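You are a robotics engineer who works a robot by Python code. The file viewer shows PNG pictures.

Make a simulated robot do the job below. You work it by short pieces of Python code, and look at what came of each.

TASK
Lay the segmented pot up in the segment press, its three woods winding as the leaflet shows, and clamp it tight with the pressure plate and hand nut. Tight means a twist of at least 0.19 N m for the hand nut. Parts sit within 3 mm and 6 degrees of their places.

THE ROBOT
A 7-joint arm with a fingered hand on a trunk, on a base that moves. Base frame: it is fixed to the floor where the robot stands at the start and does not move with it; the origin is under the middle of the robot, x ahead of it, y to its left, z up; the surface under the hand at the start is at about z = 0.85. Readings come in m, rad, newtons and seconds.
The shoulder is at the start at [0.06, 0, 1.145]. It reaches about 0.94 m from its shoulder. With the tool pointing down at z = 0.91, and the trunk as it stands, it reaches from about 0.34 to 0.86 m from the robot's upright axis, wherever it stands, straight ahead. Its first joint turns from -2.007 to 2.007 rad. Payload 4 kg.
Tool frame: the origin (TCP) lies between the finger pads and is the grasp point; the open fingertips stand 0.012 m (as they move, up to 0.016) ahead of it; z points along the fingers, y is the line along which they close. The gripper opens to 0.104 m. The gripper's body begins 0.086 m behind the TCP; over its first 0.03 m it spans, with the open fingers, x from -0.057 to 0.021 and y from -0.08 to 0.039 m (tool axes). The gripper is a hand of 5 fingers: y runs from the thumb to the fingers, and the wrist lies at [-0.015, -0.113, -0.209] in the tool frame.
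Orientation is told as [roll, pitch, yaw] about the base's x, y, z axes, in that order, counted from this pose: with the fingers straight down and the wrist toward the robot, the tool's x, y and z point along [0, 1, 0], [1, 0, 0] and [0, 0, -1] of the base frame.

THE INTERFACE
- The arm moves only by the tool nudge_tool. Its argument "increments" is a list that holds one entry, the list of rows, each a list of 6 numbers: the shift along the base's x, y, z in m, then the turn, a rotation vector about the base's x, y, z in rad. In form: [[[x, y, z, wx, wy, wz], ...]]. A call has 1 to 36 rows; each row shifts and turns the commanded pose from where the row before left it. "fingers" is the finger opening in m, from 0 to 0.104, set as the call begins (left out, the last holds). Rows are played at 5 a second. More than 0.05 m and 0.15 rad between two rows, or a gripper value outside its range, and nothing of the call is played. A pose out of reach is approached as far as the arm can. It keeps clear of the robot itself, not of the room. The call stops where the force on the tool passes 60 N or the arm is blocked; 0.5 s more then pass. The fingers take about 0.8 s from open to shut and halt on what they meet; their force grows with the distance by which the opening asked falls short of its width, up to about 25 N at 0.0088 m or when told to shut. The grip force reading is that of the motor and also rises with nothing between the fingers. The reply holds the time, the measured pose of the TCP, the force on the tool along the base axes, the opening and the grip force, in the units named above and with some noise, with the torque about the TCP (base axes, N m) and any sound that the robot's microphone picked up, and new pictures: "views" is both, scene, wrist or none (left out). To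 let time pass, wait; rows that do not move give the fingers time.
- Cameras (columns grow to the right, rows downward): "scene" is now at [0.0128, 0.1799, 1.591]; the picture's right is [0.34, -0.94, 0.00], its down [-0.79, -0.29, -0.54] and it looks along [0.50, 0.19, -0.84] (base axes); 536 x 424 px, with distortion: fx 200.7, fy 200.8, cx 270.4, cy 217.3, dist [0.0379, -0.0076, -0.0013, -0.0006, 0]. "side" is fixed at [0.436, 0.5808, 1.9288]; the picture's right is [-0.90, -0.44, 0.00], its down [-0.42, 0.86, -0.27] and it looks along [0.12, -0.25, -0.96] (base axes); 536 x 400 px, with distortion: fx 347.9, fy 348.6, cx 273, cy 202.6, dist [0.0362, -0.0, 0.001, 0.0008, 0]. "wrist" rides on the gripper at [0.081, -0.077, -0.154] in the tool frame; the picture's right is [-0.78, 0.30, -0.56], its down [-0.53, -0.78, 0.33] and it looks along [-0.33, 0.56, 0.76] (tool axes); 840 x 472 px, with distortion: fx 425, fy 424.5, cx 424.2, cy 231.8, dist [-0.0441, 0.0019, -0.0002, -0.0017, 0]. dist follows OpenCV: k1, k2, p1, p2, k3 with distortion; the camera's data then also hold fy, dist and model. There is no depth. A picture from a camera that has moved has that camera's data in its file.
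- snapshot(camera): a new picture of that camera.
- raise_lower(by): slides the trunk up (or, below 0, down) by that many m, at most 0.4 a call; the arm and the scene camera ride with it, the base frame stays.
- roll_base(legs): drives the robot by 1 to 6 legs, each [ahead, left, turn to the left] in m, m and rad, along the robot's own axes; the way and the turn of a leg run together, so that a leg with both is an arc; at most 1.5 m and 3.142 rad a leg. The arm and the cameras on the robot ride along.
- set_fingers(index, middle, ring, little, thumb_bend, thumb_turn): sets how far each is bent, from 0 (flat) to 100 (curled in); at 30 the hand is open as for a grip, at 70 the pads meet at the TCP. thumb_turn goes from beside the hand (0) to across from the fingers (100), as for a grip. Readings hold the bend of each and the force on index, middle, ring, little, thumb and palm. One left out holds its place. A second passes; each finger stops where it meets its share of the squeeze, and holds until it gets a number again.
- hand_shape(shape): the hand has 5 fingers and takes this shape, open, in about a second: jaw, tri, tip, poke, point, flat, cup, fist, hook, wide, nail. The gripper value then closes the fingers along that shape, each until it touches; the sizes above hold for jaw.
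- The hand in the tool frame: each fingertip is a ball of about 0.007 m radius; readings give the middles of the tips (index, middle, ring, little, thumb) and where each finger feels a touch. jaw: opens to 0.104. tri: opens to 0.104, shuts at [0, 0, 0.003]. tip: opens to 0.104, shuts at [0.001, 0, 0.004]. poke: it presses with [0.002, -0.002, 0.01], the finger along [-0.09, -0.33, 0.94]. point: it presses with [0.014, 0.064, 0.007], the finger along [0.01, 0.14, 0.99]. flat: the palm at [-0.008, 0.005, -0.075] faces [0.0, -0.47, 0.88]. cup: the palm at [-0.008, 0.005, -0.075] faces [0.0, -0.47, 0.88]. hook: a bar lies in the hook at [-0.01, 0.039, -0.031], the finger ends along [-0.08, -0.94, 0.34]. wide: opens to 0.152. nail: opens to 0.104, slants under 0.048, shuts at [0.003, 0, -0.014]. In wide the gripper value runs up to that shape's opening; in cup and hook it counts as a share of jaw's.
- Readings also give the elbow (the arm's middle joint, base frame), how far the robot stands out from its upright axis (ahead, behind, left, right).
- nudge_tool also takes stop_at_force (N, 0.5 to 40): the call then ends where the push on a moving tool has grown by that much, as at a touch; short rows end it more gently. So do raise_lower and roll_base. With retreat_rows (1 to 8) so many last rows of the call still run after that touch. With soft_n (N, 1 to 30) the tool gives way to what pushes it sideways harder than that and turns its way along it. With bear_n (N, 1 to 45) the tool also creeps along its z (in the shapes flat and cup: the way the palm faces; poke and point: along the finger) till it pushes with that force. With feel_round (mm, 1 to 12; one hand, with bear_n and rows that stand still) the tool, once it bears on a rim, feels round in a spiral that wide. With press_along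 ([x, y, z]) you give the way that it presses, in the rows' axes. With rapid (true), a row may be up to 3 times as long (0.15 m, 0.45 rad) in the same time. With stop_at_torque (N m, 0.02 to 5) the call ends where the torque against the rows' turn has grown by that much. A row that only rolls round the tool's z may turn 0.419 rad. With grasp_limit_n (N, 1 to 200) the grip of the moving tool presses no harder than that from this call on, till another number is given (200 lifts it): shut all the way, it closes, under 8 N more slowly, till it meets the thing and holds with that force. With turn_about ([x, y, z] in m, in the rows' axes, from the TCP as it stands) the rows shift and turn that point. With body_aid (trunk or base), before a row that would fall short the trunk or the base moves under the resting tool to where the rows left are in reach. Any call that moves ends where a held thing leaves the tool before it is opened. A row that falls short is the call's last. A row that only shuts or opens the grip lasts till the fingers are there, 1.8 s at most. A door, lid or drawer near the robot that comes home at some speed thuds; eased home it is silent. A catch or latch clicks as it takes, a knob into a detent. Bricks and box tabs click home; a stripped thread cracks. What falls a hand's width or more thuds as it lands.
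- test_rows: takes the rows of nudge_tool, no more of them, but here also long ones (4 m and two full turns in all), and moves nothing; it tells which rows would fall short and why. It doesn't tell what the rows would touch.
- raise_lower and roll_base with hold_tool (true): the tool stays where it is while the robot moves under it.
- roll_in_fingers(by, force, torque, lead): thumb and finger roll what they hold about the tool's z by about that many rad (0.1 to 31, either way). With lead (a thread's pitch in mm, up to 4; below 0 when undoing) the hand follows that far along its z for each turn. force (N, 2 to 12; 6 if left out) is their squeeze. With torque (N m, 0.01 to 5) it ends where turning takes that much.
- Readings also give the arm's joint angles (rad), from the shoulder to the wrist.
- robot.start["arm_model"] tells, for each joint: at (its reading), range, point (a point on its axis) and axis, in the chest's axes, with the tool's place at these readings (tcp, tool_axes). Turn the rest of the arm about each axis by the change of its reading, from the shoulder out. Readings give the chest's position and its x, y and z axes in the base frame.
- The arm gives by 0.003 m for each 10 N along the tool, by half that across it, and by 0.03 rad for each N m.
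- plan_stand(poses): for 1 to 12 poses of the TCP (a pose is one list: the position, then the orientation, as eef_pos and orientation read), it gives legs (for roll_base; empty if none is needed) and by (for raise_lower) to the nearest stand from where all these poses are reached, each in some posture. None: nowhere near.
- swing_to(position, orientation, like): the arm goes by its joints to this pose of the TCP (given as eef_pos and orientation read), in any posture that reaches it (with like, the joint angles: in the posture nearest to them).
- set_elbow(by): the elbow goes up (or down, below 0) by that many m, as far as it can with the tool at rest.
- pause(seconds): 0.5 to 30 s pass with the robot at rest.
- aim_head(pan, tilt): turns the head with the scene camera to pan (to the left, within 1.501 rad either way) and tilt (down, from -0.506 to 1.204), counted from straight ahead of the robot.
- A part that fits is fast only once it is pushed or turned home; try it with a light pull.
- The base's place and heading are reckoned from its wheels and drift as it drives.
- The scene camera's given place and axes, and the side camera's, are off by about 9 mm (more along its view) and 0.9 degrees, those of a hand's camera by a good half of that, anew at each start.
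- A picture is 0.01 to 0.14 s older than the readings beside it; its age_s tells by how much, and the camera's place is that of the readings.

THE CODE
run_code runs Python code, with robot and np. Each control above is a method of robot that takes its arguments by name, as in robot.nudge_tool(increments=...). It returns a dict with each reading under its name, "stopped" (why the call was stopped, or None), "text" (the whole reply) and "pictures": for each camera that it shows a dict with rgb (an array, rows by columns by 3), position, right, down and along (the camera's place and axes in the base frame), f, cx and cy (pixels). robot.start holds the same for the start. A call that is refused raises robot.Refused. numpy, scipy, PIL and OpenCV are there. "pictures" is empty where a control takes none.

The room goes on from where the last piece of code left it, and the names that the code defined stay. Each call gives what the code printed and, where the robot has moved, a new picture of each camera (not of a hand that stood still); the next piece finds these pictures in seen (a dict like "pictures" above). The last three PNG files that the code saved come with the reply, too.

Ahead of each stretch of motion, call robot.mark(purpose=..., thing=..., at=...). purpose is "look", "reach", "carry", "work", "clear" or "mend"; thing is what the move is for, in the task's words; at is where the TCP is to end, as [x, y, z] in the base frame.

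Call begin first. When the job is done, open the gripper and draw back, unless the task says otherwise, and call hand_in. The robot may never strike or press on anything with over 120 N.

Request:
begin()

```text
The code runs in /workdir/runs/start0.
t: 0.0
eef_pos: [0.475, -0.0739, 1.1357]
orientation: [0.0, 0.001, 0.0]
contact_force: [0.0, -0.3, -0.1]
torque: [0.0, -0.02, 0.03]
gripper_width: 0.1037
gripper_force: 0.1
shape: jaw
bend: [30.0, 30.0, 30.0, 30.0, 30.0, 97.0]
finger forces: [0.0, 0.0, 0.0, 0.0, 0.0, 0.1]
fingertips: [[0.005, 0.0585, 0.0023], [-0.0112, 0.0593, 0.0037], [-0.0284, 0.059, -0.0009], [-0.0427, 0.0563, -0.0194], [-0.0002, -0.0588, 0.0025]]
joint angles: [0.021, -0.009, -0.267, 2.023, 0.34, 0.529, -0.531]
elbow: [0.0537, -0.0012, 1.4946]
trunk travel left (down, up): [-0.725, 0.265]
robot x, y, heading: [-0.0002, 0.0006, -0.0]
stands out: [0.551, 0.276, 0.276, 0.276]
chest position: [0.0018, 0.0009, 1.1455]
chest axes: [[1.0, 0.0, -0.0007], [0.0, 1.0, -0.0005], [0.0007, 0.0005, 1.0]]
head pan, tilt: [0.351, 1.002]
at 0 s; pictures: scene, wrist, side
```

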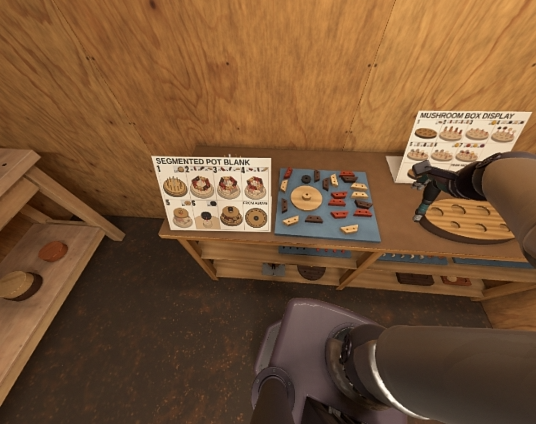

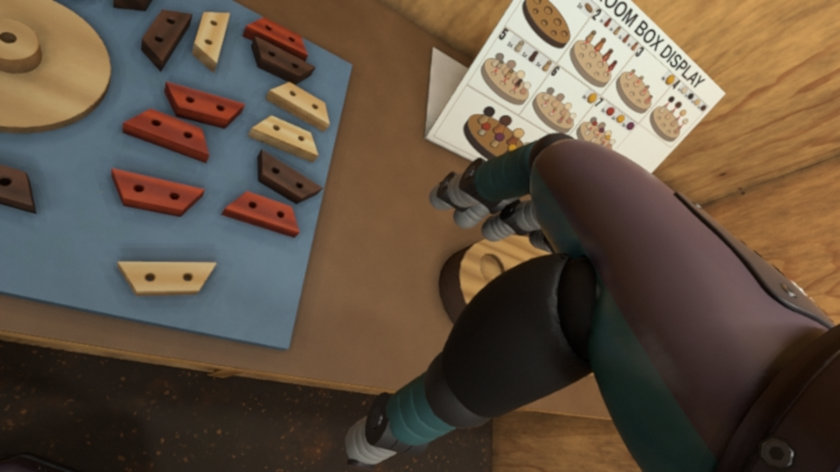

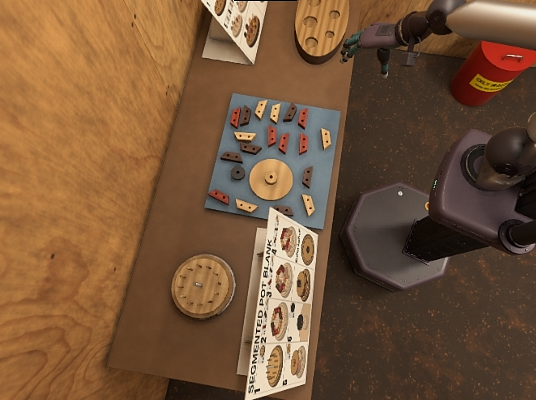

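```python
from PIL import Image
import cv2, os
S=robot.start
print(S.keys())
for k,v in S['pictures'].items():
    print(k,{a:b for a,b in v.items() if a!='rgb'})
print(S['arm_model'])
def crop(pic,box,scale,name):
    a=pic['rgb'] if isinstance(pic,dict) else pic
    im=Image.fromarray(np.asarray(a).astype(np.uint8)).crop(box)
    im=im.resize((int(im.width*scale),int(im.height*scale)),Image.LANCZOS); im.save(name); return im
crop(S['pictures']['scene'],(145,145,285,240),9,'a.png')
crop(S['pictures']['side'],(160,195,330,400),6,'b.png')
crop(S['pictures']['side'],(195,80,350,235),7,'c.png')
```

```text
dict_keys(['stopped', 'text', 't', 'eef_pos', 'orientation', 'contact_force', 'torque', 'gripper_width', 'gripper_force', 'shape', 'bend', 'finger forces', 'fingertips', 'joint angles', 'elbow', 'trunk travel left (down, up)', 'robot x, y, heading', 'stands out', 'chest position', 'chest axes', 'head pan, tilt', 'pictures', 'arm_model'])
scene {'position': array([0.0128, 0.1799, 1.591 ]), 'right': array([ 3.445e-01, -9.388e-01,  2.000e-04]), 'down': array([-0.7915, -0.2905, -0.5377]), 'along': array([ 0.5049,  0.1851, -0.8431]), 'f': 200.7, 'cx': 270.4, 'cy': 217.3, 'fy': 200.8, 'dist': array([ 0.0379, -0.0076, -0.0013, -0.0006,  0.    ]), 'model': 'radial', 'age_s': 0.051}
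wrist {'position': array([0.3986, 0.0068, 1.2893]), 'right': array([ 0.2954, -0.7758,  0.5575]), 'down': array([-0.7774, -0.5344, -0.3317]), 'along': array([ 0.5554, -0.3354, -0.761 ]), 'f': 425.0, 'cx': 424.2, 'cy': 231.8, 'fy': 424.5, 'dist': array([-0.0441,  0.0019, -0.0002, -0.0017,  0.    ]), 'model': 'radial', 'age_s': 0.052}
side {'position': array([0.436 , 0.5808, 1.9288]), 'right': array([-0.8973, -0.4414,  0.    ]), 'down': array([-0.4246,  0.8631, -0.2736]), 'along': array([ 0.1208, -0.2455, -0.9618]), 'f': 347.9, 'cx': 273.0, 'cy': 202.6, 'fy': 348.6, 'dist': array([ 0.0362, -0.    ,  0.001 ,  0.0008,  0.    ]), 'model': 'radial', 'age_s': 0.026}
{'at': [0.02059, -0.00925, -0.26704, 2.02214, 0.34104, 0.52831, -0.53093], 'range': [[-1.95477, 1.95477], [-0.31416, 2.70526], [-2.56563, 2.56563], [0.03491, 2.6529], [-2.86234, 2.86234], [-2.00713, 2.00713], [-3.00197, 3.00197]], 'point': [[0.0592, -0.0005, -0.0998], [0.0592, -0.0005, 0.0002], [0.0581, -0.0006, 0.1052], [0.0557, -0.0006, 0.3501], [0.1528, -0.0292, 0.3022], [0.3592, -0.0899, 0.2005], [0.4014, -0.0899, 0.1446]], 'axis': [[0.0007, 0.0005, -1.0], [0.0206, 0.9998, 0.0005], [-0.01, -0.0003, 1.0], [0.2836, 0.9589, 0.0031], [0.8672, -0.2551, -0.4276], [0.4042, 0.8622, 0.3053], [0.6024, 0.0002, -0.7982]], 'slides': [False, False, False, False, False, False, False], 'tcp': [0.4728, -0.0749, -0.0086], 'tool_axes': [[0.0001, 1.0, 0.0003], [1.0, -0.0001, 0.0008], [0.0008, 0.0003, -1.0]]}
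at 0 s; pictures: a.png, b.png, c.png
```

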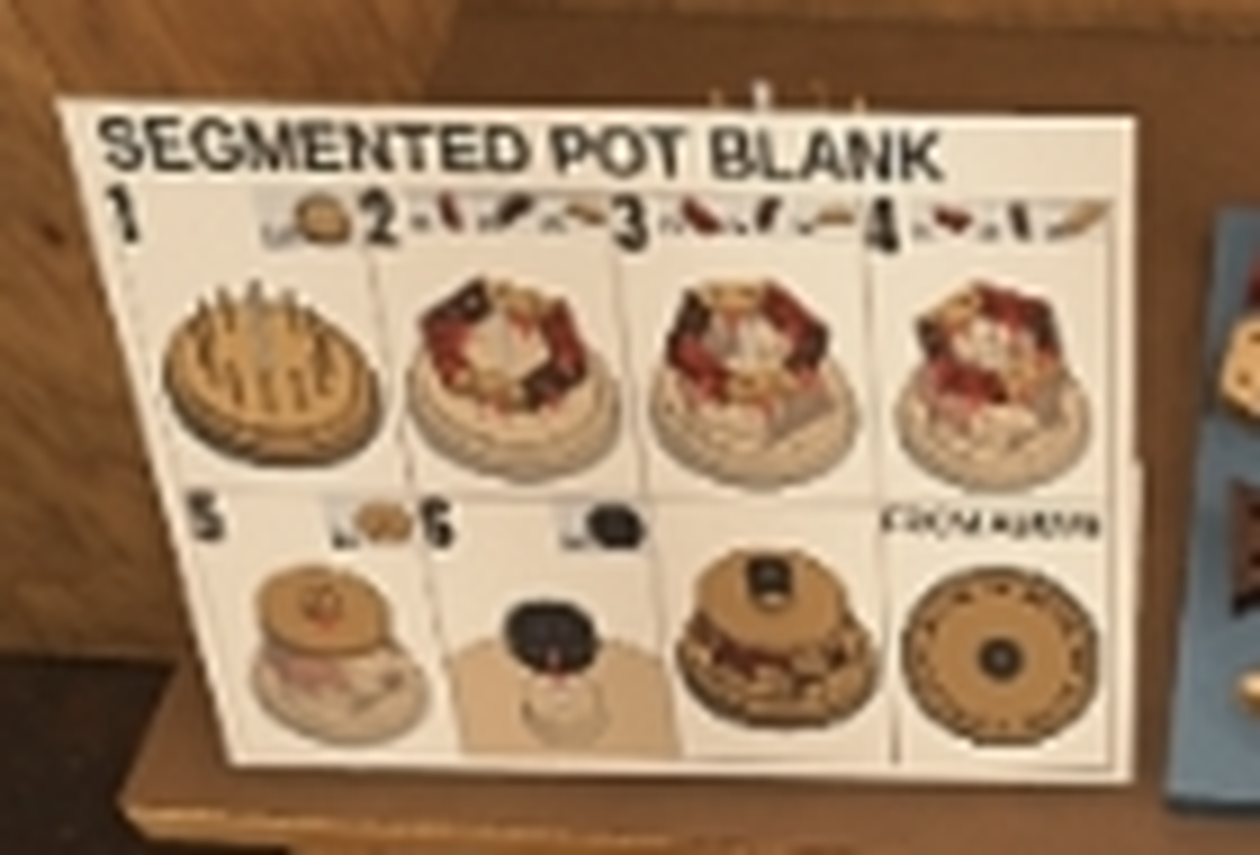

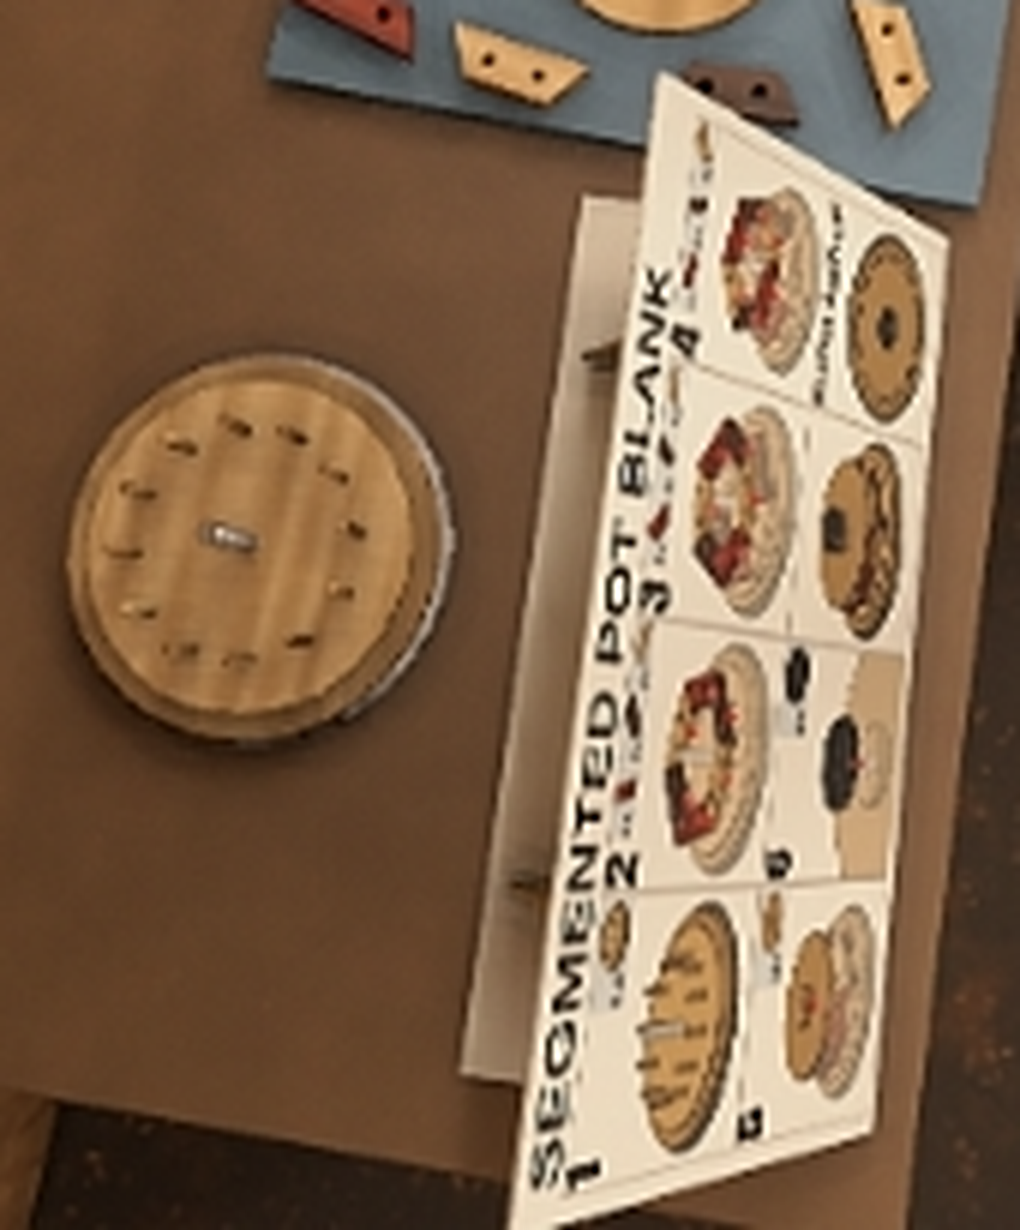

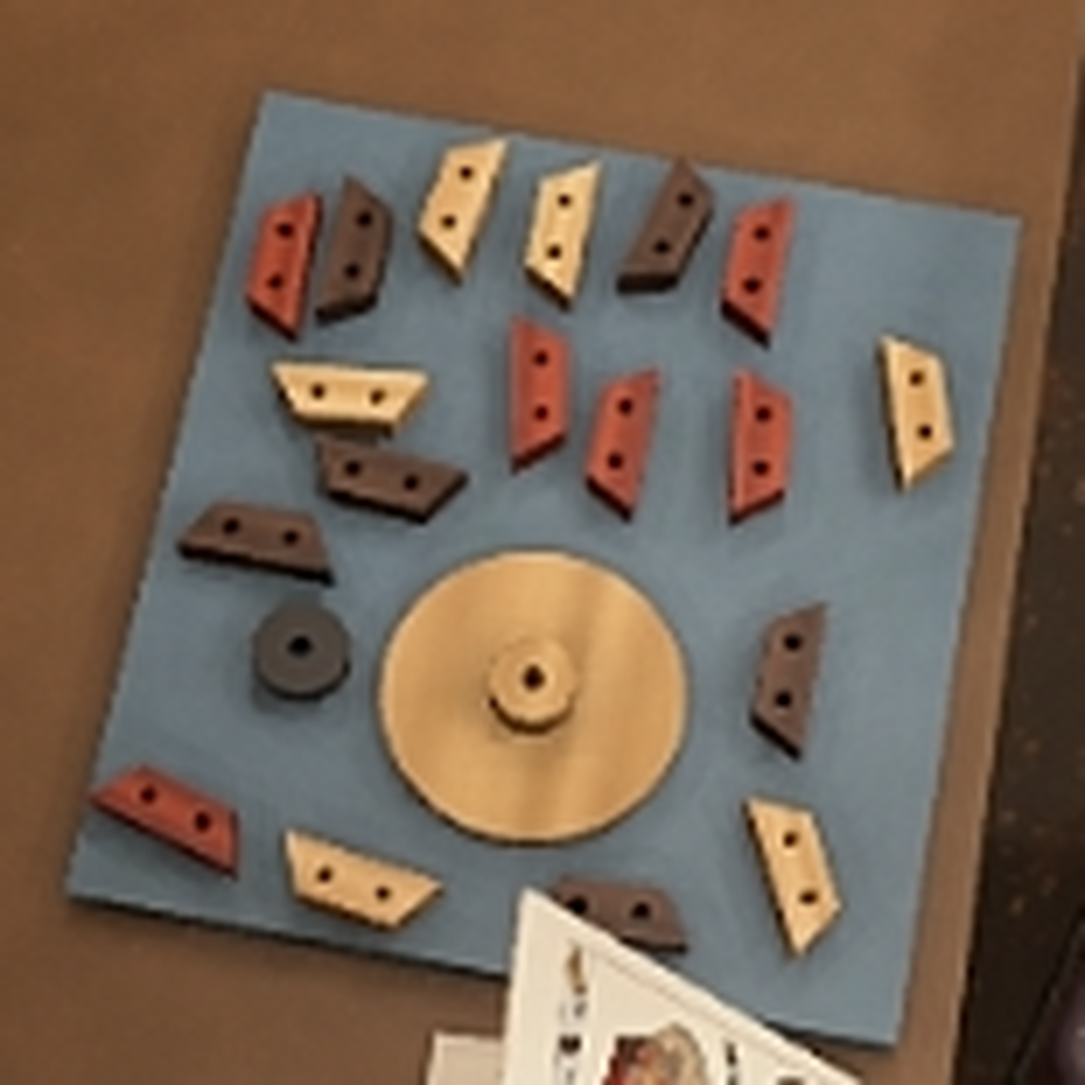

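```python
from scipy.spatial.transform import Rotation as Rot
np.set_printoptions(precision=4,suppress=True,linewidth=160)
def Kof(p): return np.array([[p['f'],0,p['cx']],[0,p.get('fy',p['f']),p['cy']],[0,0,1.]])
def Rof(p):
    R=np.array([p['right'],p['down'],p['along']]).T
    u,s,vt=np.linalg.svd(R); return u@vt
def rays(p,uv):
    uv=np.asarray(uv,float).reshape(-1,1,2)
    n=cv2.undistortPointsIter(uv,Kof(p),np.asarray(p['dist'],float),None,None,(cv2.TERM_CRITERIA_COUNT|cv2.TERM_CRITERIA_EPS,50,1e-9)).reshape(-1,2)
    d=np.c_[n,np.ones(len(n))]@Rof(p).T
    return d/np.linalg.norm(d,axis=1)[:,None]
def onz(p,uv,z):
    d=rays(p,uv); o=np.asarray(p['position']); t=(z-o[2])/d[:,2]
    return o+d*t[:,None]
def proj(p,X):
    X=np.asarray(X,float).reshape(-1,3); c=(X-p['position'])@Rof(p)
    x=c[:,0]/c[:,2]; y=c[:,1]/c[:,2]; k1,k2,p1,p2,k3=p['dist']; r2=x*x+y*y
    f=1+k1*r2+k2*r2**2+k3*r2**3
    xd=x*f+2*p1*x*y+p2*(r2+2*x*x); yd=y*f+p1*(r2+2*y*y)+2*p2*x*y
    return np.c_[p['f']*xd+p['cx'],p.get('fy',p['f'])*yd+p['cy']]
def tri(obs):
    A=np.zeros((3,3)); b=np.zeros(3)
    for p,uv in obs:
        d=rays(p,[uv])[0]; M=np.eye(3)-np.outer(d,d); A+=M; b+=M@p['position']
    X=np.linalg.solve(A,b)
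    return X,[np.round(proj(p,X)[0]-uv,1) for p,uv in obs]
def avg(cam,n=8):
    ps=[robot.snapshot(camera=cam)['pictures'][cam] for i in range(n)]
    q=dict(ps[-1]); q['rgb']=np.mean([p['rgb'].astype(float) for p in ps],axis=0)
    for k in ['position','right','down','along']: q[k]=np.mean([p[k] for p in ps],axis=0)
    return q
sc0=avg('scene',10); sd0=avg('side',10); wr0=avg('wrist',6)
print('press',onz(sd0,[[202,286]],0.88))
for nm,a,b in [('plate hole',(306.5,196),(271,177)),('leaf TR',(271,158),(270.5,207)),('leaf BR',(271,231.5),(317.5,235)),('leaf BL',(170.5,230),(305,384)),('rod',(229.5,154.5),(196,284))]:
    print(nm,tri([(sc0,a),(sd0,b)]))
print('mat',onz(sd0,[[233,93],[340.5,111],[322.5,229],[204.5,207]],0.85))
print('table',onz(sd0,[[108,368],[310,400],[355,60],[205,30]],0.85))
crop(sc0,(145,145,285,240),9,'a.png')
crop(sd0,(160,245,245,330),12,'b.png')
crop(sc0,(265,155,395,250),9,'c.png')
```

```text
press [[0.6424 0.6318 0.88  ]]
plate hole (array([0.6174, 0.2277, 0.8562]), [array([-0.9,  0.3]), array([-0.1, -1.4])])
leaf TR (array([0.5439, 0.3769, 1.095 ]), [array([-1.2,  0.5]), array([-0.2, -1.8])])
leaf BR (array([0.4024, 0.3263, 0.8196]), [array([-1.4,  0.5]), array([-0.4, -2. ])])
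leaf BL (array([0.2599, 0.7367, 0.8208]), [array([-1.2,  0.4]), array([-0.8, -1.8])])
rod (array([0.6504, 0.6249, 0.9525]), [array([-1.6,  0.5]), array([-0.5, -2.8])])
mat [[ 0.8754  0.0076  0.85  ]
 [ 0.507  -0.094   0.85  ]
 [ 0.3934  0.314   0.85  ]
 [ 0.7623  0.4156  0.85  ]]
table [[ 0.7745  0.9406  0.85  ]
 [ 0.2324  0.7651  0.85  ]
 [ 0.5419 -0.306   0.85  ]
 [ 1.0922 -0.1802  0.85  ]]
at 0 s; pictures: a.png, b.png, c.png
```

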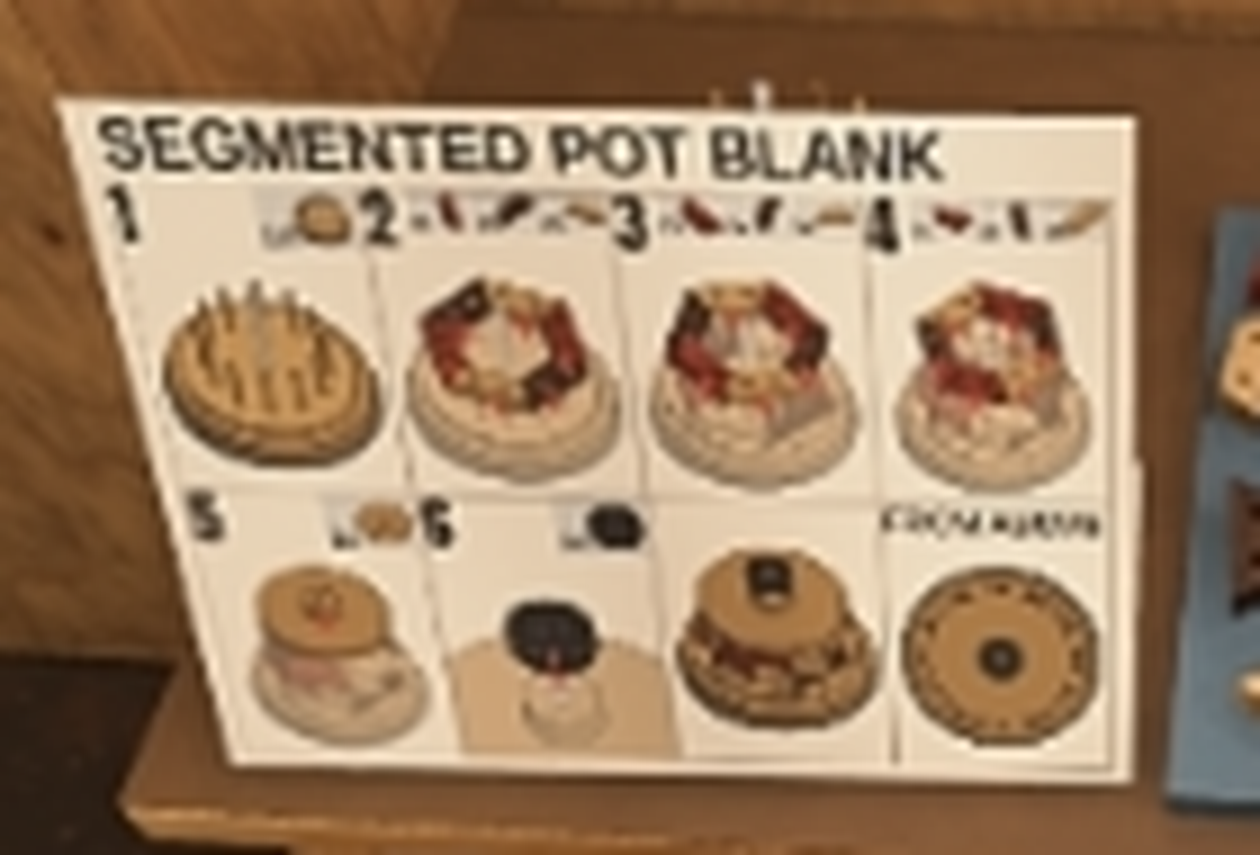

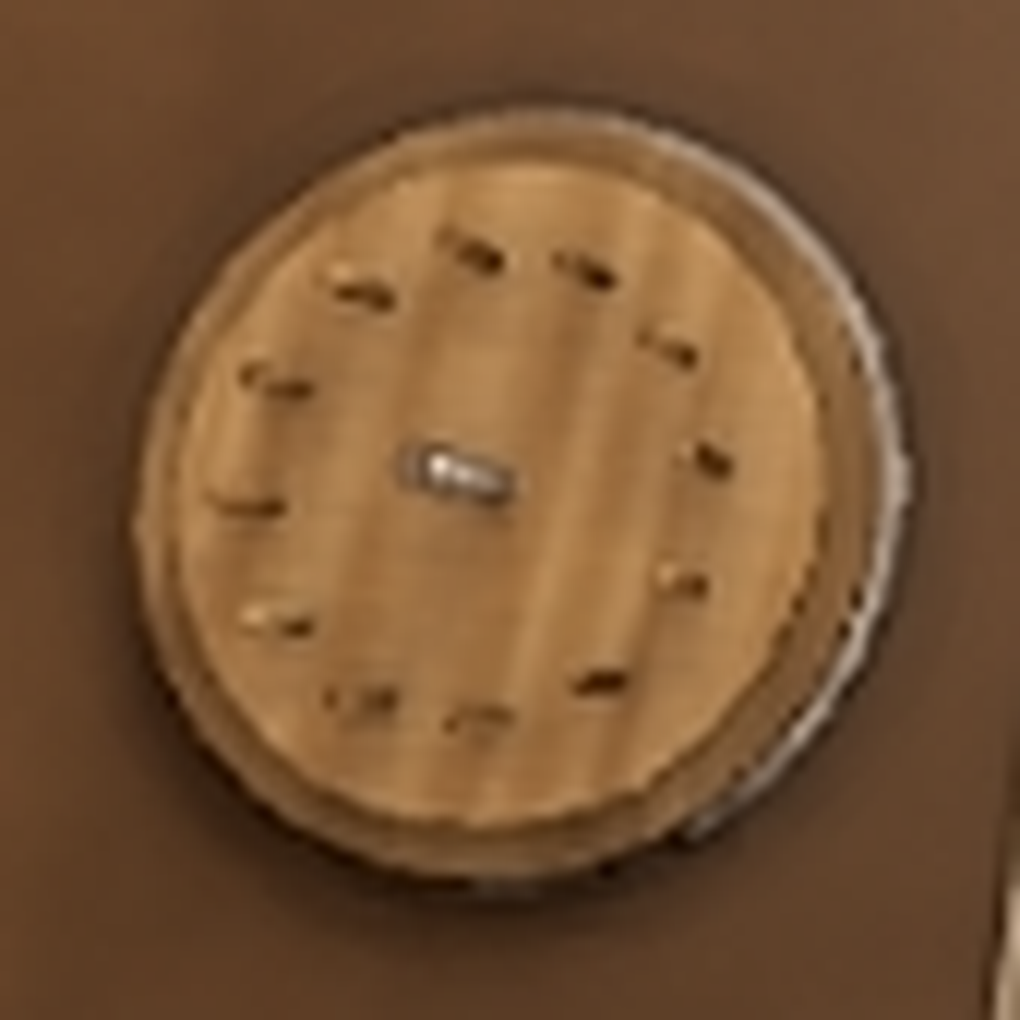

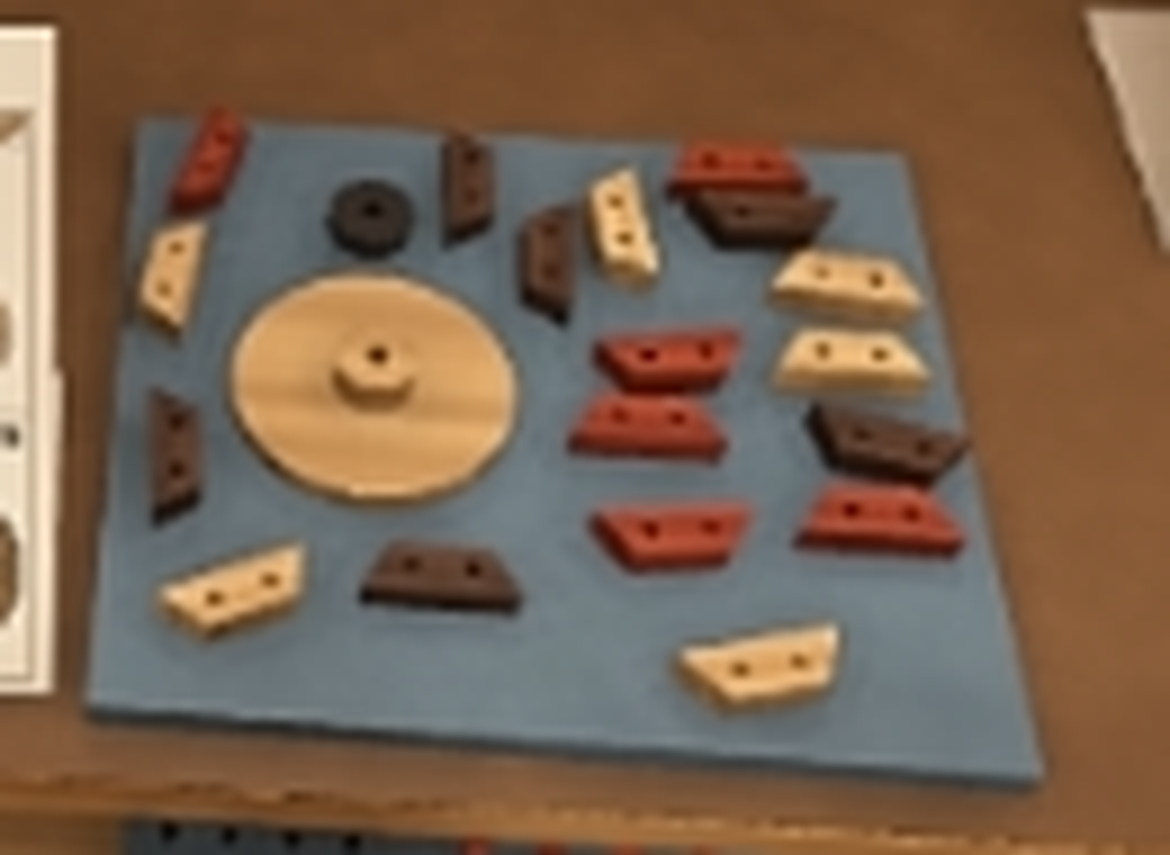

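```python
crop(wr0,(0,0,420,360),3,'a.png')
crop(sd0,(225,195,335,400),5,'b.png')
crop(sd0,(300,0,536,130),5,'c.png')
for nm,obs in [('mat FR',[(sc0,(380.7,241.3)),(sd0,(340.7,111)),(wr0,(289,348))]),('mat BR',[(sc0,(365.6,172)),(sd0,(233,93)),(wr0,(352,65))]),
 ('mat FL',[(sc0,(274.7,233.6)),(sd0,(322.7,229))]),('mat BL',[(sc0,(280.2,168.2)),(sd0,(204.5,207))]),
 ('h1',[(sc0,(347.1,229.2)),(sd0,(327,141.4)),(wr0,(150,277))]),('h2',[(sc0,(353.6,228.5)),(sd0,(325.7,133.9)),(wr0,(188,277))]),
 ('plate',[(sc0,(306.8,194.3)),(sd0,(271.1,176.8)),(wr0,(7,37.5))])]:
    print(nm,tri(obs))
```

```text
mat FR (array([ 0.506 , -0.1042,  0.8416]), [array([-3.6, -0.8]), array([ 0.8, -1. ]), array([8. , 3.7])])
mat BR (array([0.873 , 0.0026, 0.8581]), [array([-3.3, -1.5]), array([ 1. , -2.2]), array([3. , 7.9])])
mat FL (array([0.3946, 0.3048, 0.8291]), [array([-1. ,  0.3]), array([-0.3, -1.4])])
mat BL (array([0.7713, 0.4081, 0.831 ]), [array([-1. ,  0.4]), array([-0.2, -1.6])])
h1 (array([0.498 , 0.0385, 0.8735]), [array([-3.4, -1.4]), array([ 1.5, -0.9]), array([10.7,  5.4])])
h2 (array([0.5138, 0.0133, 0.8686]), [array([-3.4, -1.4]), array([ 1.2, -0.9]), array([9.9, 5.9])])
plate (array([0.6053, 0.2374, 0.8949]), [array([-2.8, -2. ]), array([ 1.8, -1.3]), array([11.1, 10.7])])
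at 0 s; pictures: a.png, b.png, c.png
```

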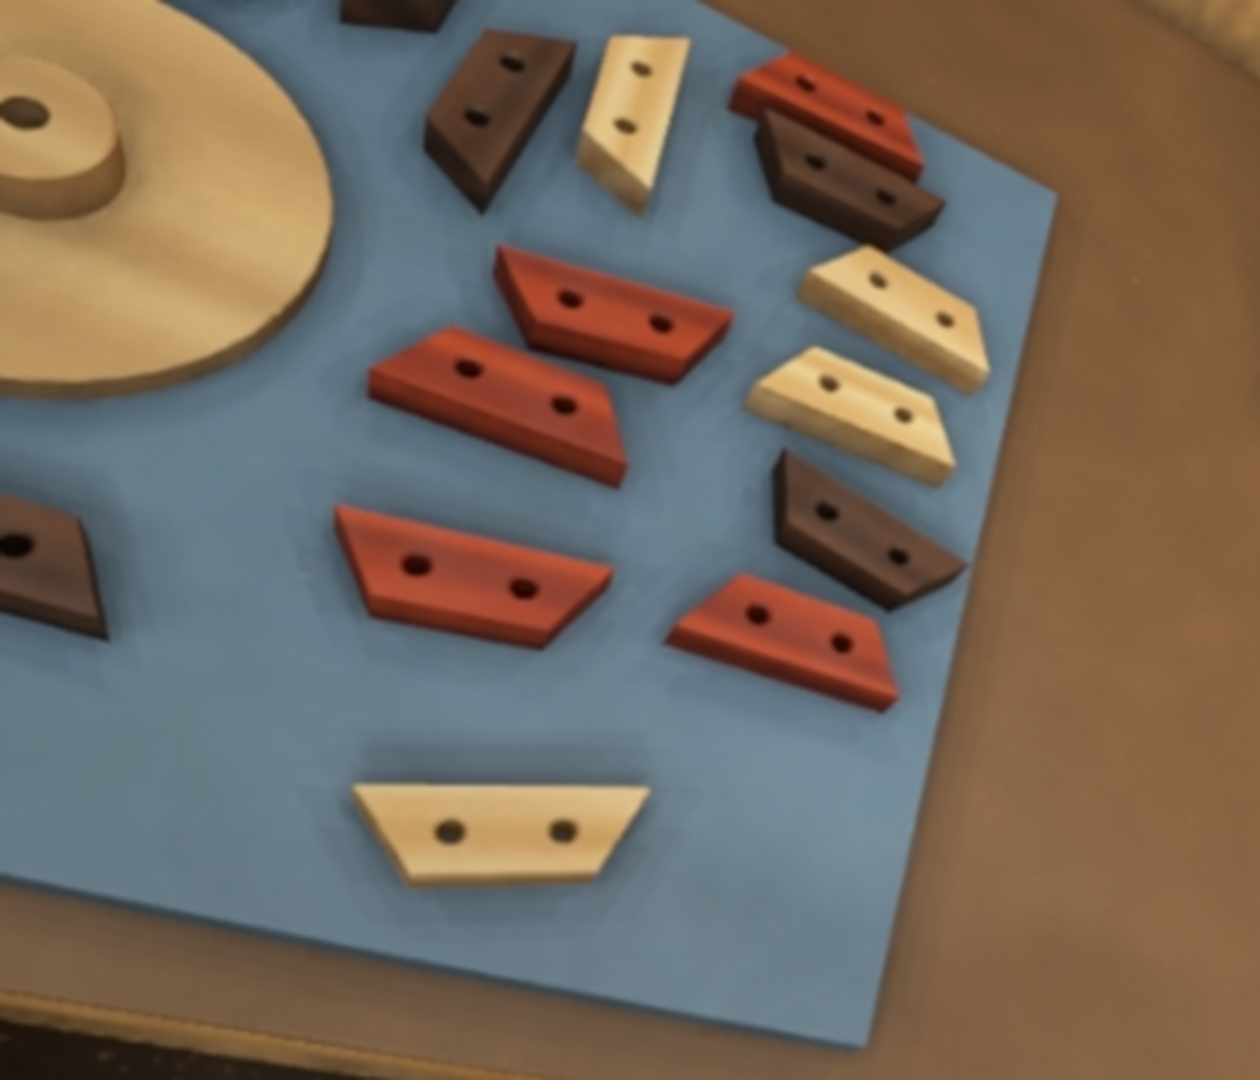

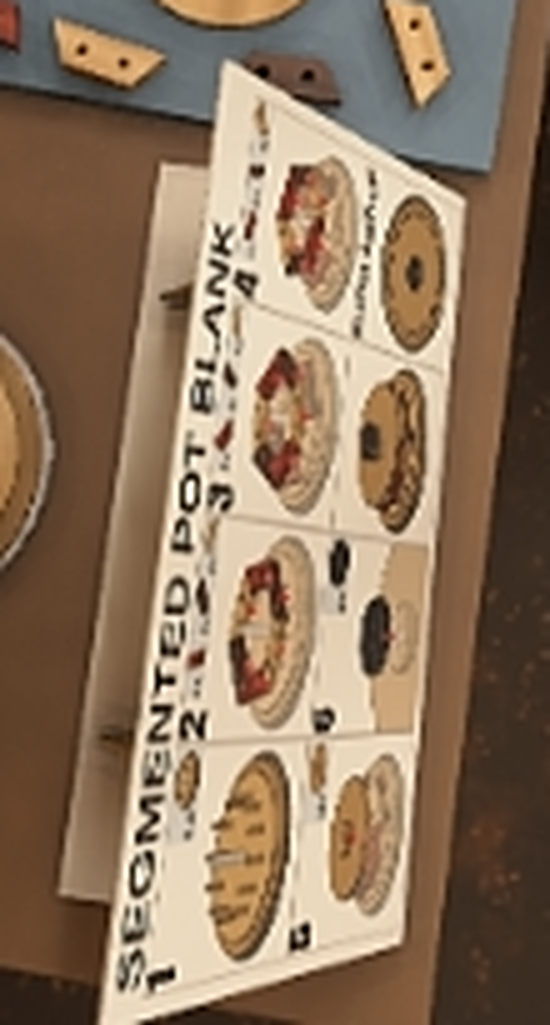

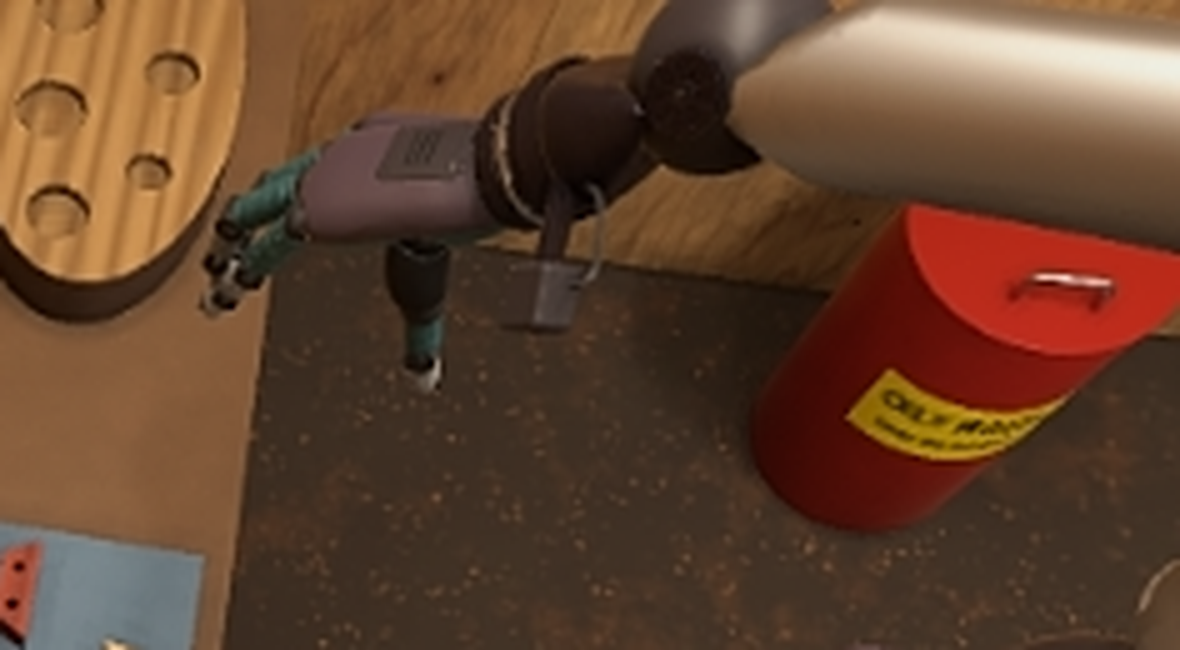

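```python
from scipy.optimize import least_squares
names=['R1','D1','L1','L2','D2','R2','L3','R3','R4','R5','L4','D3','D4','R6','L5','D5','L6','D6']
sdh=[[(284,230),(275,281)],[(364,218),(352,270)],[(466,172),(448,221)],[(564,200),(554,251)],[(685,200),(661,246)],[(762,233),(751,284)],[(917,378),(925,431)],[(763,413),(760,467)],[(625,406),(615,459)],[(541,358),(541,412)],[(318,390),(377,397)],[(352,468),(411,482)],[(231,526),(290,537)],[(148,794),(203,821)],[(324,874),(383,893)],[(577,904),(641,910)],[(790,838),(808,896)],[(793,641),(783,698)]]
sch={'R1':[(765,162),(712,160)],'D1':[None,(742,210)],'L1':[(876,278),(822,272)],'L2':[(879,354),(822,351)],'D2':[(922,446),(862,434)],'R2':[(911,512),(852,510)],'L3':[(798,661),(739,668)],'R3':[(711,526),(652,528)],'R4':[(677,418),(620,415)],'R5':[(706,350),(649,354)],'L4':[(615,201),(624,237)],'D3':[(553,232),(548,270)],'D4':[(472,158),(472,193)],'R6':[(222,132),(208,163)],'L5':[(176,247),(163,287)],'D5':[(178,421),(177,470)],'L6':[(270,580),(213,597)],'D6':[(473,568),(411,565)]}
wrh={'R1':[(875,118),(805,83)],'D1':[(885,198),(815,161)],'L1':[(945,319),(878,280)],'L2':[(903,414),(829,383)],'D2':[(898,556),(826,511)],'R2':[(841,643),(757,614)],'L3':[(563,831),(450,831)],'R3':[(523,588),(415,565)],'R4':[(564,405),(468,368)],'R5':[(661,323),(570,298)],'L4':[(641,68),(625,126)],'D3':[(512,63),(476,118)],'D6':[(15,545),None]}
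def unc(xy,o,s): return np.array(o)+(np.array(xy)+0.5)/s-0.5
obs0=[]
for i,n in enumerate(names):
    for j in range(2):
        obs0.append((0,2*i+j,unc(sdh[i][j],(195,80),7)))
        if sch[n][j]: obs0.append((1,2*i+j,unc(sch[n][j],(265,155),9)))
        if n in wrh and wrh[n][j]: obs0.append((2,2*i+j,unc(wrh[n][j],(0,0),3)))
def adj(p,x):
    q=dict(p); R=Rot.from_rotvec(x[3:6]).as_matrix()@Rof(p); q['position']=p['position']+x[:3]; q['right'],q['down'],q['along']=R.T; return q
R0=np.array([[0,1,0],[1,0,0],[0,0,-1.]]).T
def Rtool(o): return Rot.from_euler('xyz',o).as_matrix()@R0
tipsW=np.array(S['eef_pos'])+np.array(S['fingertips'])@Rtool(S['orientation']).T
for c in (sd0,sc0,wr0): print(proj(c,tipsW))
im=crop(sc0,(395,150,475,235),10,'a.png'); crop(sd0,(330,10,410,90),10,'b.png'); crop(wr0,(320,140,600,472),3,'c.png')
```

```text
[[347.6492  58.4973]
 [349.6515  54.0694]
 [352.6528  47.9777]
 [357.2972  39.2201]
 [389.6627  73.564 ]]
[[410.0822 185.4259]
 [415.8067 186.95  ]
 [423.3013 187.4756]
 [433.3058 185.0677]
 [412.1089 217.4195]]
[[446.7555 207.2444]
 [468.6472 223.9685]
 [497.6066 238.7172]
 [541.1809 246.0194]
 [372.6597 450.8227]]
at 0 s; pictures: a.png, b.png, c.png
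```

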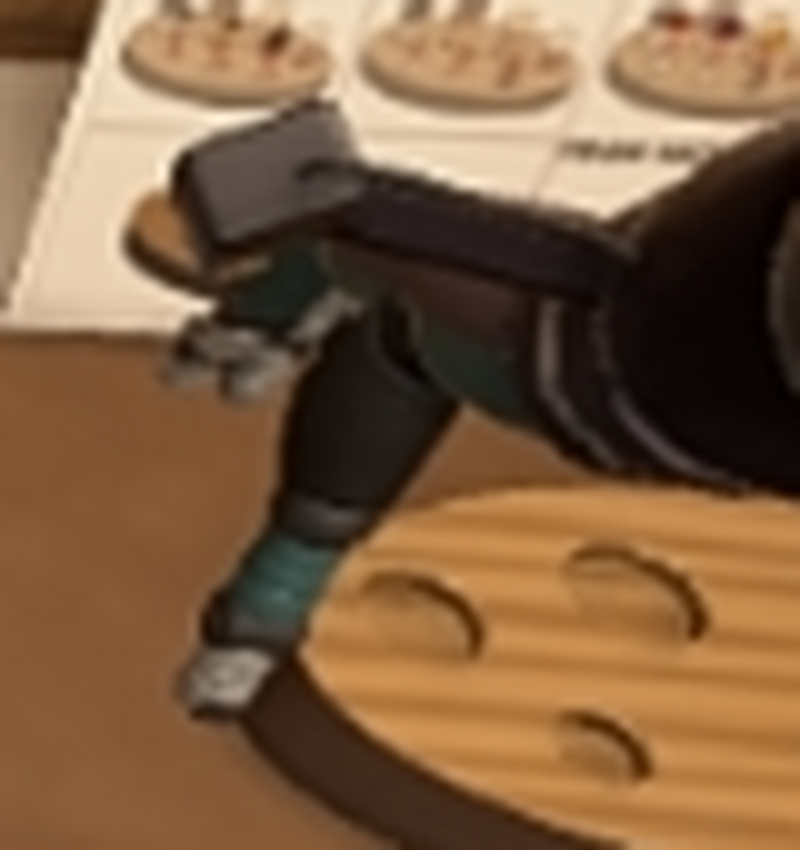

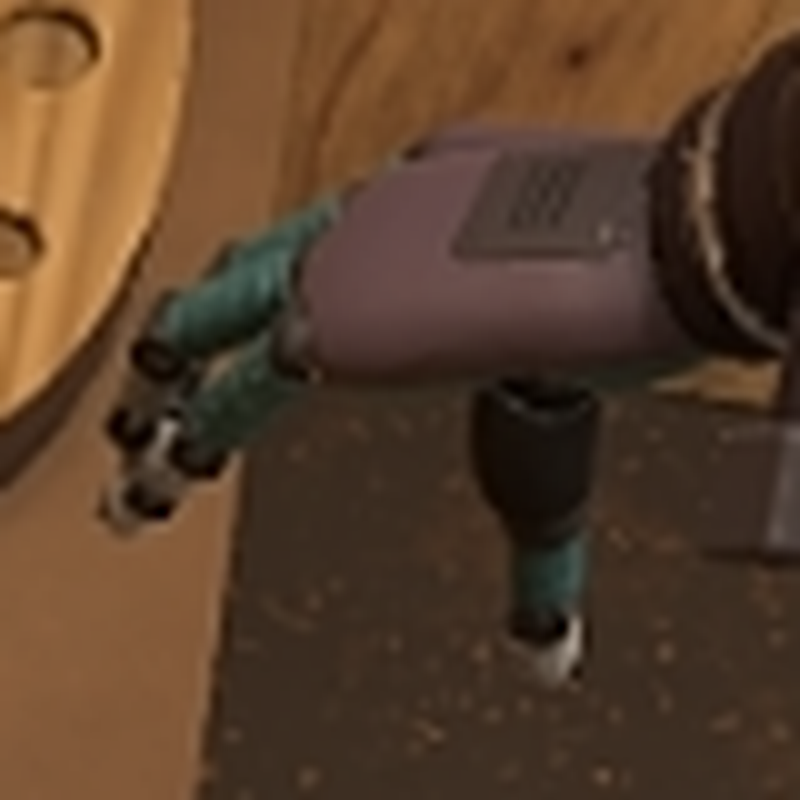

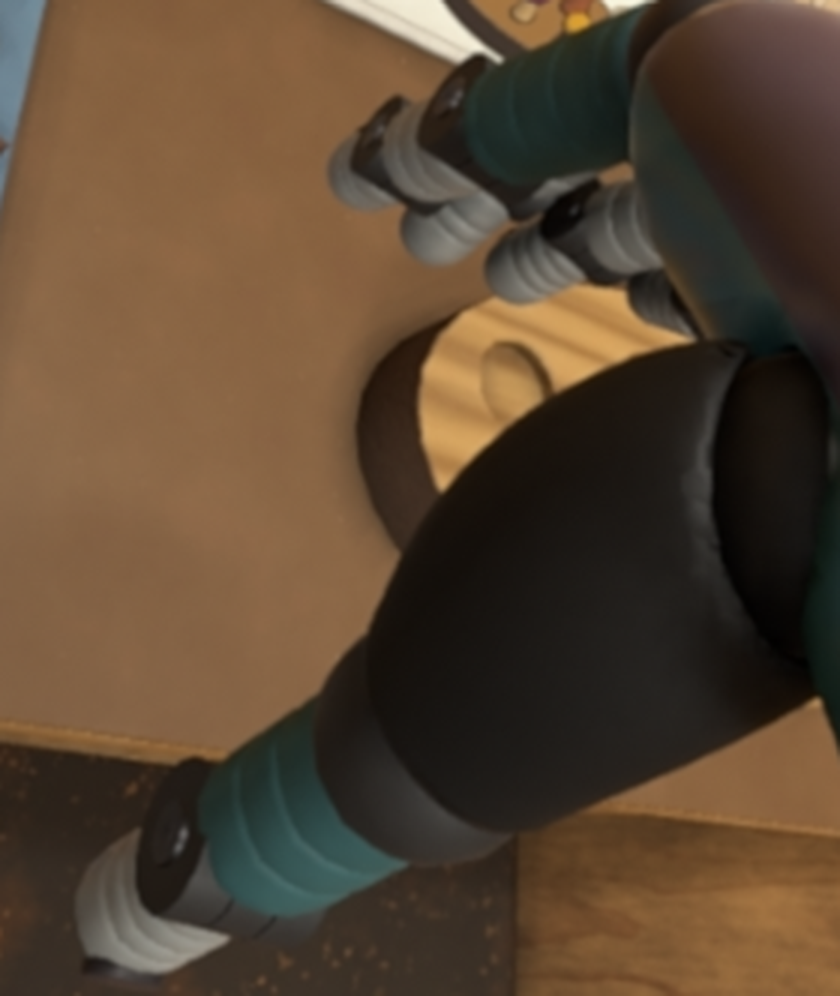

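```python
cams=[sd0,sc0,wr0]
tipobs=[(0,4,(384.5,74.5)),(0,0,(342,60.5)),(1,4,(416.5,218)),(1,0,(413,186.5)),(2,0,(442,197)),(2,1,(466.3,215.7)),(2,2,(494.7,227.3)),(2,4,(363,444.7))]
extra={'leafTR':[(1,(271,158)),(0,(270.3,207))],'leafBR':[(1,(270.6,231.3)),(0,(317.8,235.5))],'leafBL':[(1,(170.2,229.7)),(0,(305,383.3))],'rod':[(1,(229.3,154.5)),(0,(196.3,283.5))],
'matFR':[(1,(380.5,241)),(0,(340.2,110.7)),(2,(288.5,348))],'matBR':[(1,(365.3,171.7)),(0,(232.5,92.6)),(2,(352,64.5))],'matFL':[(1,(274.3,233.2)),(0,(322.3,228.8))],'matBL':[(1,(279.8,167.8)),(0,(204,206.7))],
'plate':[(1,unc((378,353),(265,155),9)),(0,unc((532,678),(195,80),7)),(2,unc((24,112),(0,0),3))],'nut':[(1,unc((372,208),(265,155),9)),(0,unc((299,646),(195,80),7))]}
ek=list(extra)
H0=np.array([onz(sd0,[unc(sdh[i][j],(195,80),7)],0.85)[0,:2] for i in range(18) for j in range(2)])
E0=np.array([tri([(cams[c],uv) for c,uv in extra[k]])[0] for k in ek])
def unp(x): return [adj(cams[c],x[6*c:6*c+6]) for c in range(3)],np.c_[x[19:91].reshape(-1,2),np.full(36,x[18])],x[91:].reshape(-1,3)
def res(x):
    C,H,E=unp(x); r=[]
    for c,k,uv in obs0: r+=list((proj(C[c],H[k])[0]-uv)/0.3)
    for c,k,uv in tipobs: r+=list((proj(C[c],tipsW[k])[0]-uv)/(1.0 if c<2 else 3))
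    for i,k in enumerate(ek):
        for c,uv in extra[k]: r+=list((proj(C[c],E[i])[0]-uv)/0.6)
    for c in range(3):
        s=1 if c<2 else 0.6
        r+=list(x[6*c:6*c+3]/(0.007*s))+list(x[6*c+3:6*c+6]/(0.012*s))
    return np.array(r)
f=least_squares(res,np.r_[np.zeros(18),0.85,H0.ravel(),E0.ravel()],loss='soft_l1')
C,H,E=unp(f.x); print(f.x[:18].reshape(3,6),f.x[18],np.std(res(f.x)))
sdC,scC,wrC=C; camfix0=f.x[:18].reshape(3,6).copy()
for k,e in zip(ek,E): print(k,e)
for i,n in enumerate(names):
    d=H[2*i]-H[2*i+1]; print(n,(H[2*i]+H[2*i+1])/2,round(np.linalg.norm(d),4),round(np.degrees(np.arctan2(d[1],d[0])),1))
H00=H.copy(); E00=dict(zip(ek,E))
```

```text
[[-0.0029 -0.0021  0.002  -0.0047  0.0042 -0.0069]
 [ 0.0004  0.0012  0.0001  0.0106 -0.0025  0.0049]
 [ 0.0011 -0.0047 -0.0027 -0.0051  0.0106 -0.0033]] 0.8854540892155962 0.37734292218930454
leafTR [0.5324 0.3777 1.1125]
leafBR [0.39   0.3315 0.8542]
leafBL [0.2553 0.7282 0.8514]
rod [0.634  0.6196 0.9782]
matFR [ 0.4954 -0.0957  0.865 ]
matBR [0.861  0.0038 0.867 ]
matFL [0.3852 0.3092 0.862 ]
matBL [0.7512 0.4089 0.8644]
plate [0.6013 0.2355 0.8989]
nut [0.7048 0.2649 0.8884]
R1 [0.8056 0.0908 0.8855] 0.0282 -72.9
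D1 [0.7746 0.0691 0.8855] 0.0282 -76.3
L1 [0.7436 0.025  0.8855] 0.0279 -81.6
L2 [0.6925 0.0172 0.8855] 0.0278 -74.3
D2 [ 0.6435 -0.0077  0.8855] 0.0282 -88.6
R2 [ 0.5995 -0.0078  0.8855] 0.028 -75.3
L3 [0.4983 0.0278 0.8855] 0.0279 -59.1
R3 [0.5576 0.0775 0.8855] 0.028 -67.7
R4 [0.6192 0.1031 0.8855] 0.0279 -74.9
R5 [0.6636 0.0972 0.8855] 0.028 -64.7
L4 [0.7437 0.1412 0.8855] 0.0283 21.3
D3 [0.7101 0.1711 0.8855] 0.0285 11.9
D4 [0.7479 0.2214 0.8855] 0.0277 14.2
R6 [0.7202 0.3567 0.8855] 0.0277 -0.2
L5 [0.632  0.3533 0.8855] 0.028 6.7
D5 [0.5248 0.3134 0.8855] 0.0287 19.3
L6 [0.4565 0.2597 0.8855] 0.028 -49.6
D6 [0.4996 0.1764 0.8855] 0.0282 -74.4
at 0 s; pictures: none, as the robot has not moved
```

```python
AM=S['arm_model']; AX=np.array(AM['axis']); AX/=np.linalg.norm(AX,axis=1)[:,None]; PT=np.array(AM['point']); Q0=np.array(AM['at']); RNG=np.array(AM['range'])
TA=np.array(AM['tool_axes']).T; u_,s_,v_=np.linalg.svd(TA); TA=u_@v_
def rv(v): return cv2.Rodrigues(np.asarray(v,float))[0]
def fk(q):
    R=np.eye(3); t=np.zeros(3); pts=[]; axs=[]
    for i in range(7):
        pts.append(R@PT[i]+t); axs.append(R@AX[i])
        Ri=rv(AX[i]*(q[i]-Q0[i])); t=R@(PT[i]-Ri@PT[i])+t; R=R@Ri
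    return R@np.array(AM['tcp'])+t,R@TA,np.array(pts),np.array(axs)
print(np.linalg.norm(PT[3]-PT[1]),np.linalg.norm(PT[5]-PT[3]),TA.T@(PT[5]-AM['tcp']))
print('front edge',onz(scC,[[160,234.5],[270,243],[380,251.5],[500,260]],0.85),onz(sdC,[[312,390],[328,250],[345,120],[352,70]],0.85))
print(onz(wrC,[[5,335],[200,367],[380,392]],0.85))
crop(sc0,(140,215,420,350),4.5,'a.png'); crop(sd0,(290,150,536,400),4,'b.png')
```

```text
0.34991751885265765 0.34995271109108445 [-0.0149 -0.1134 -0.2092]
front edge [[ 0.2227  0.7542  0.85  ]
 [ 0.3428  0.3126  0.85  ]
 [ 0.4576 -0.1031  0.85  ]
 [ 0.5747 -0.5128  0.85  ]] [[ 0.2306  0.7351  0.85  ]
 [ 0.3422  0.3597  0.85  ]
 [ 0.4677 -0.0793  0.85  ]
 [ 0.5226 -0.275   0.85  ]]
[[ 0.4118  0.1004  0.85  ]
 [ 0.4494 -0.0351  0.85  ]
 [ 0.5002 -0.2117  0.85  ]]
at 0 s; pictures: a.png, b.png
```

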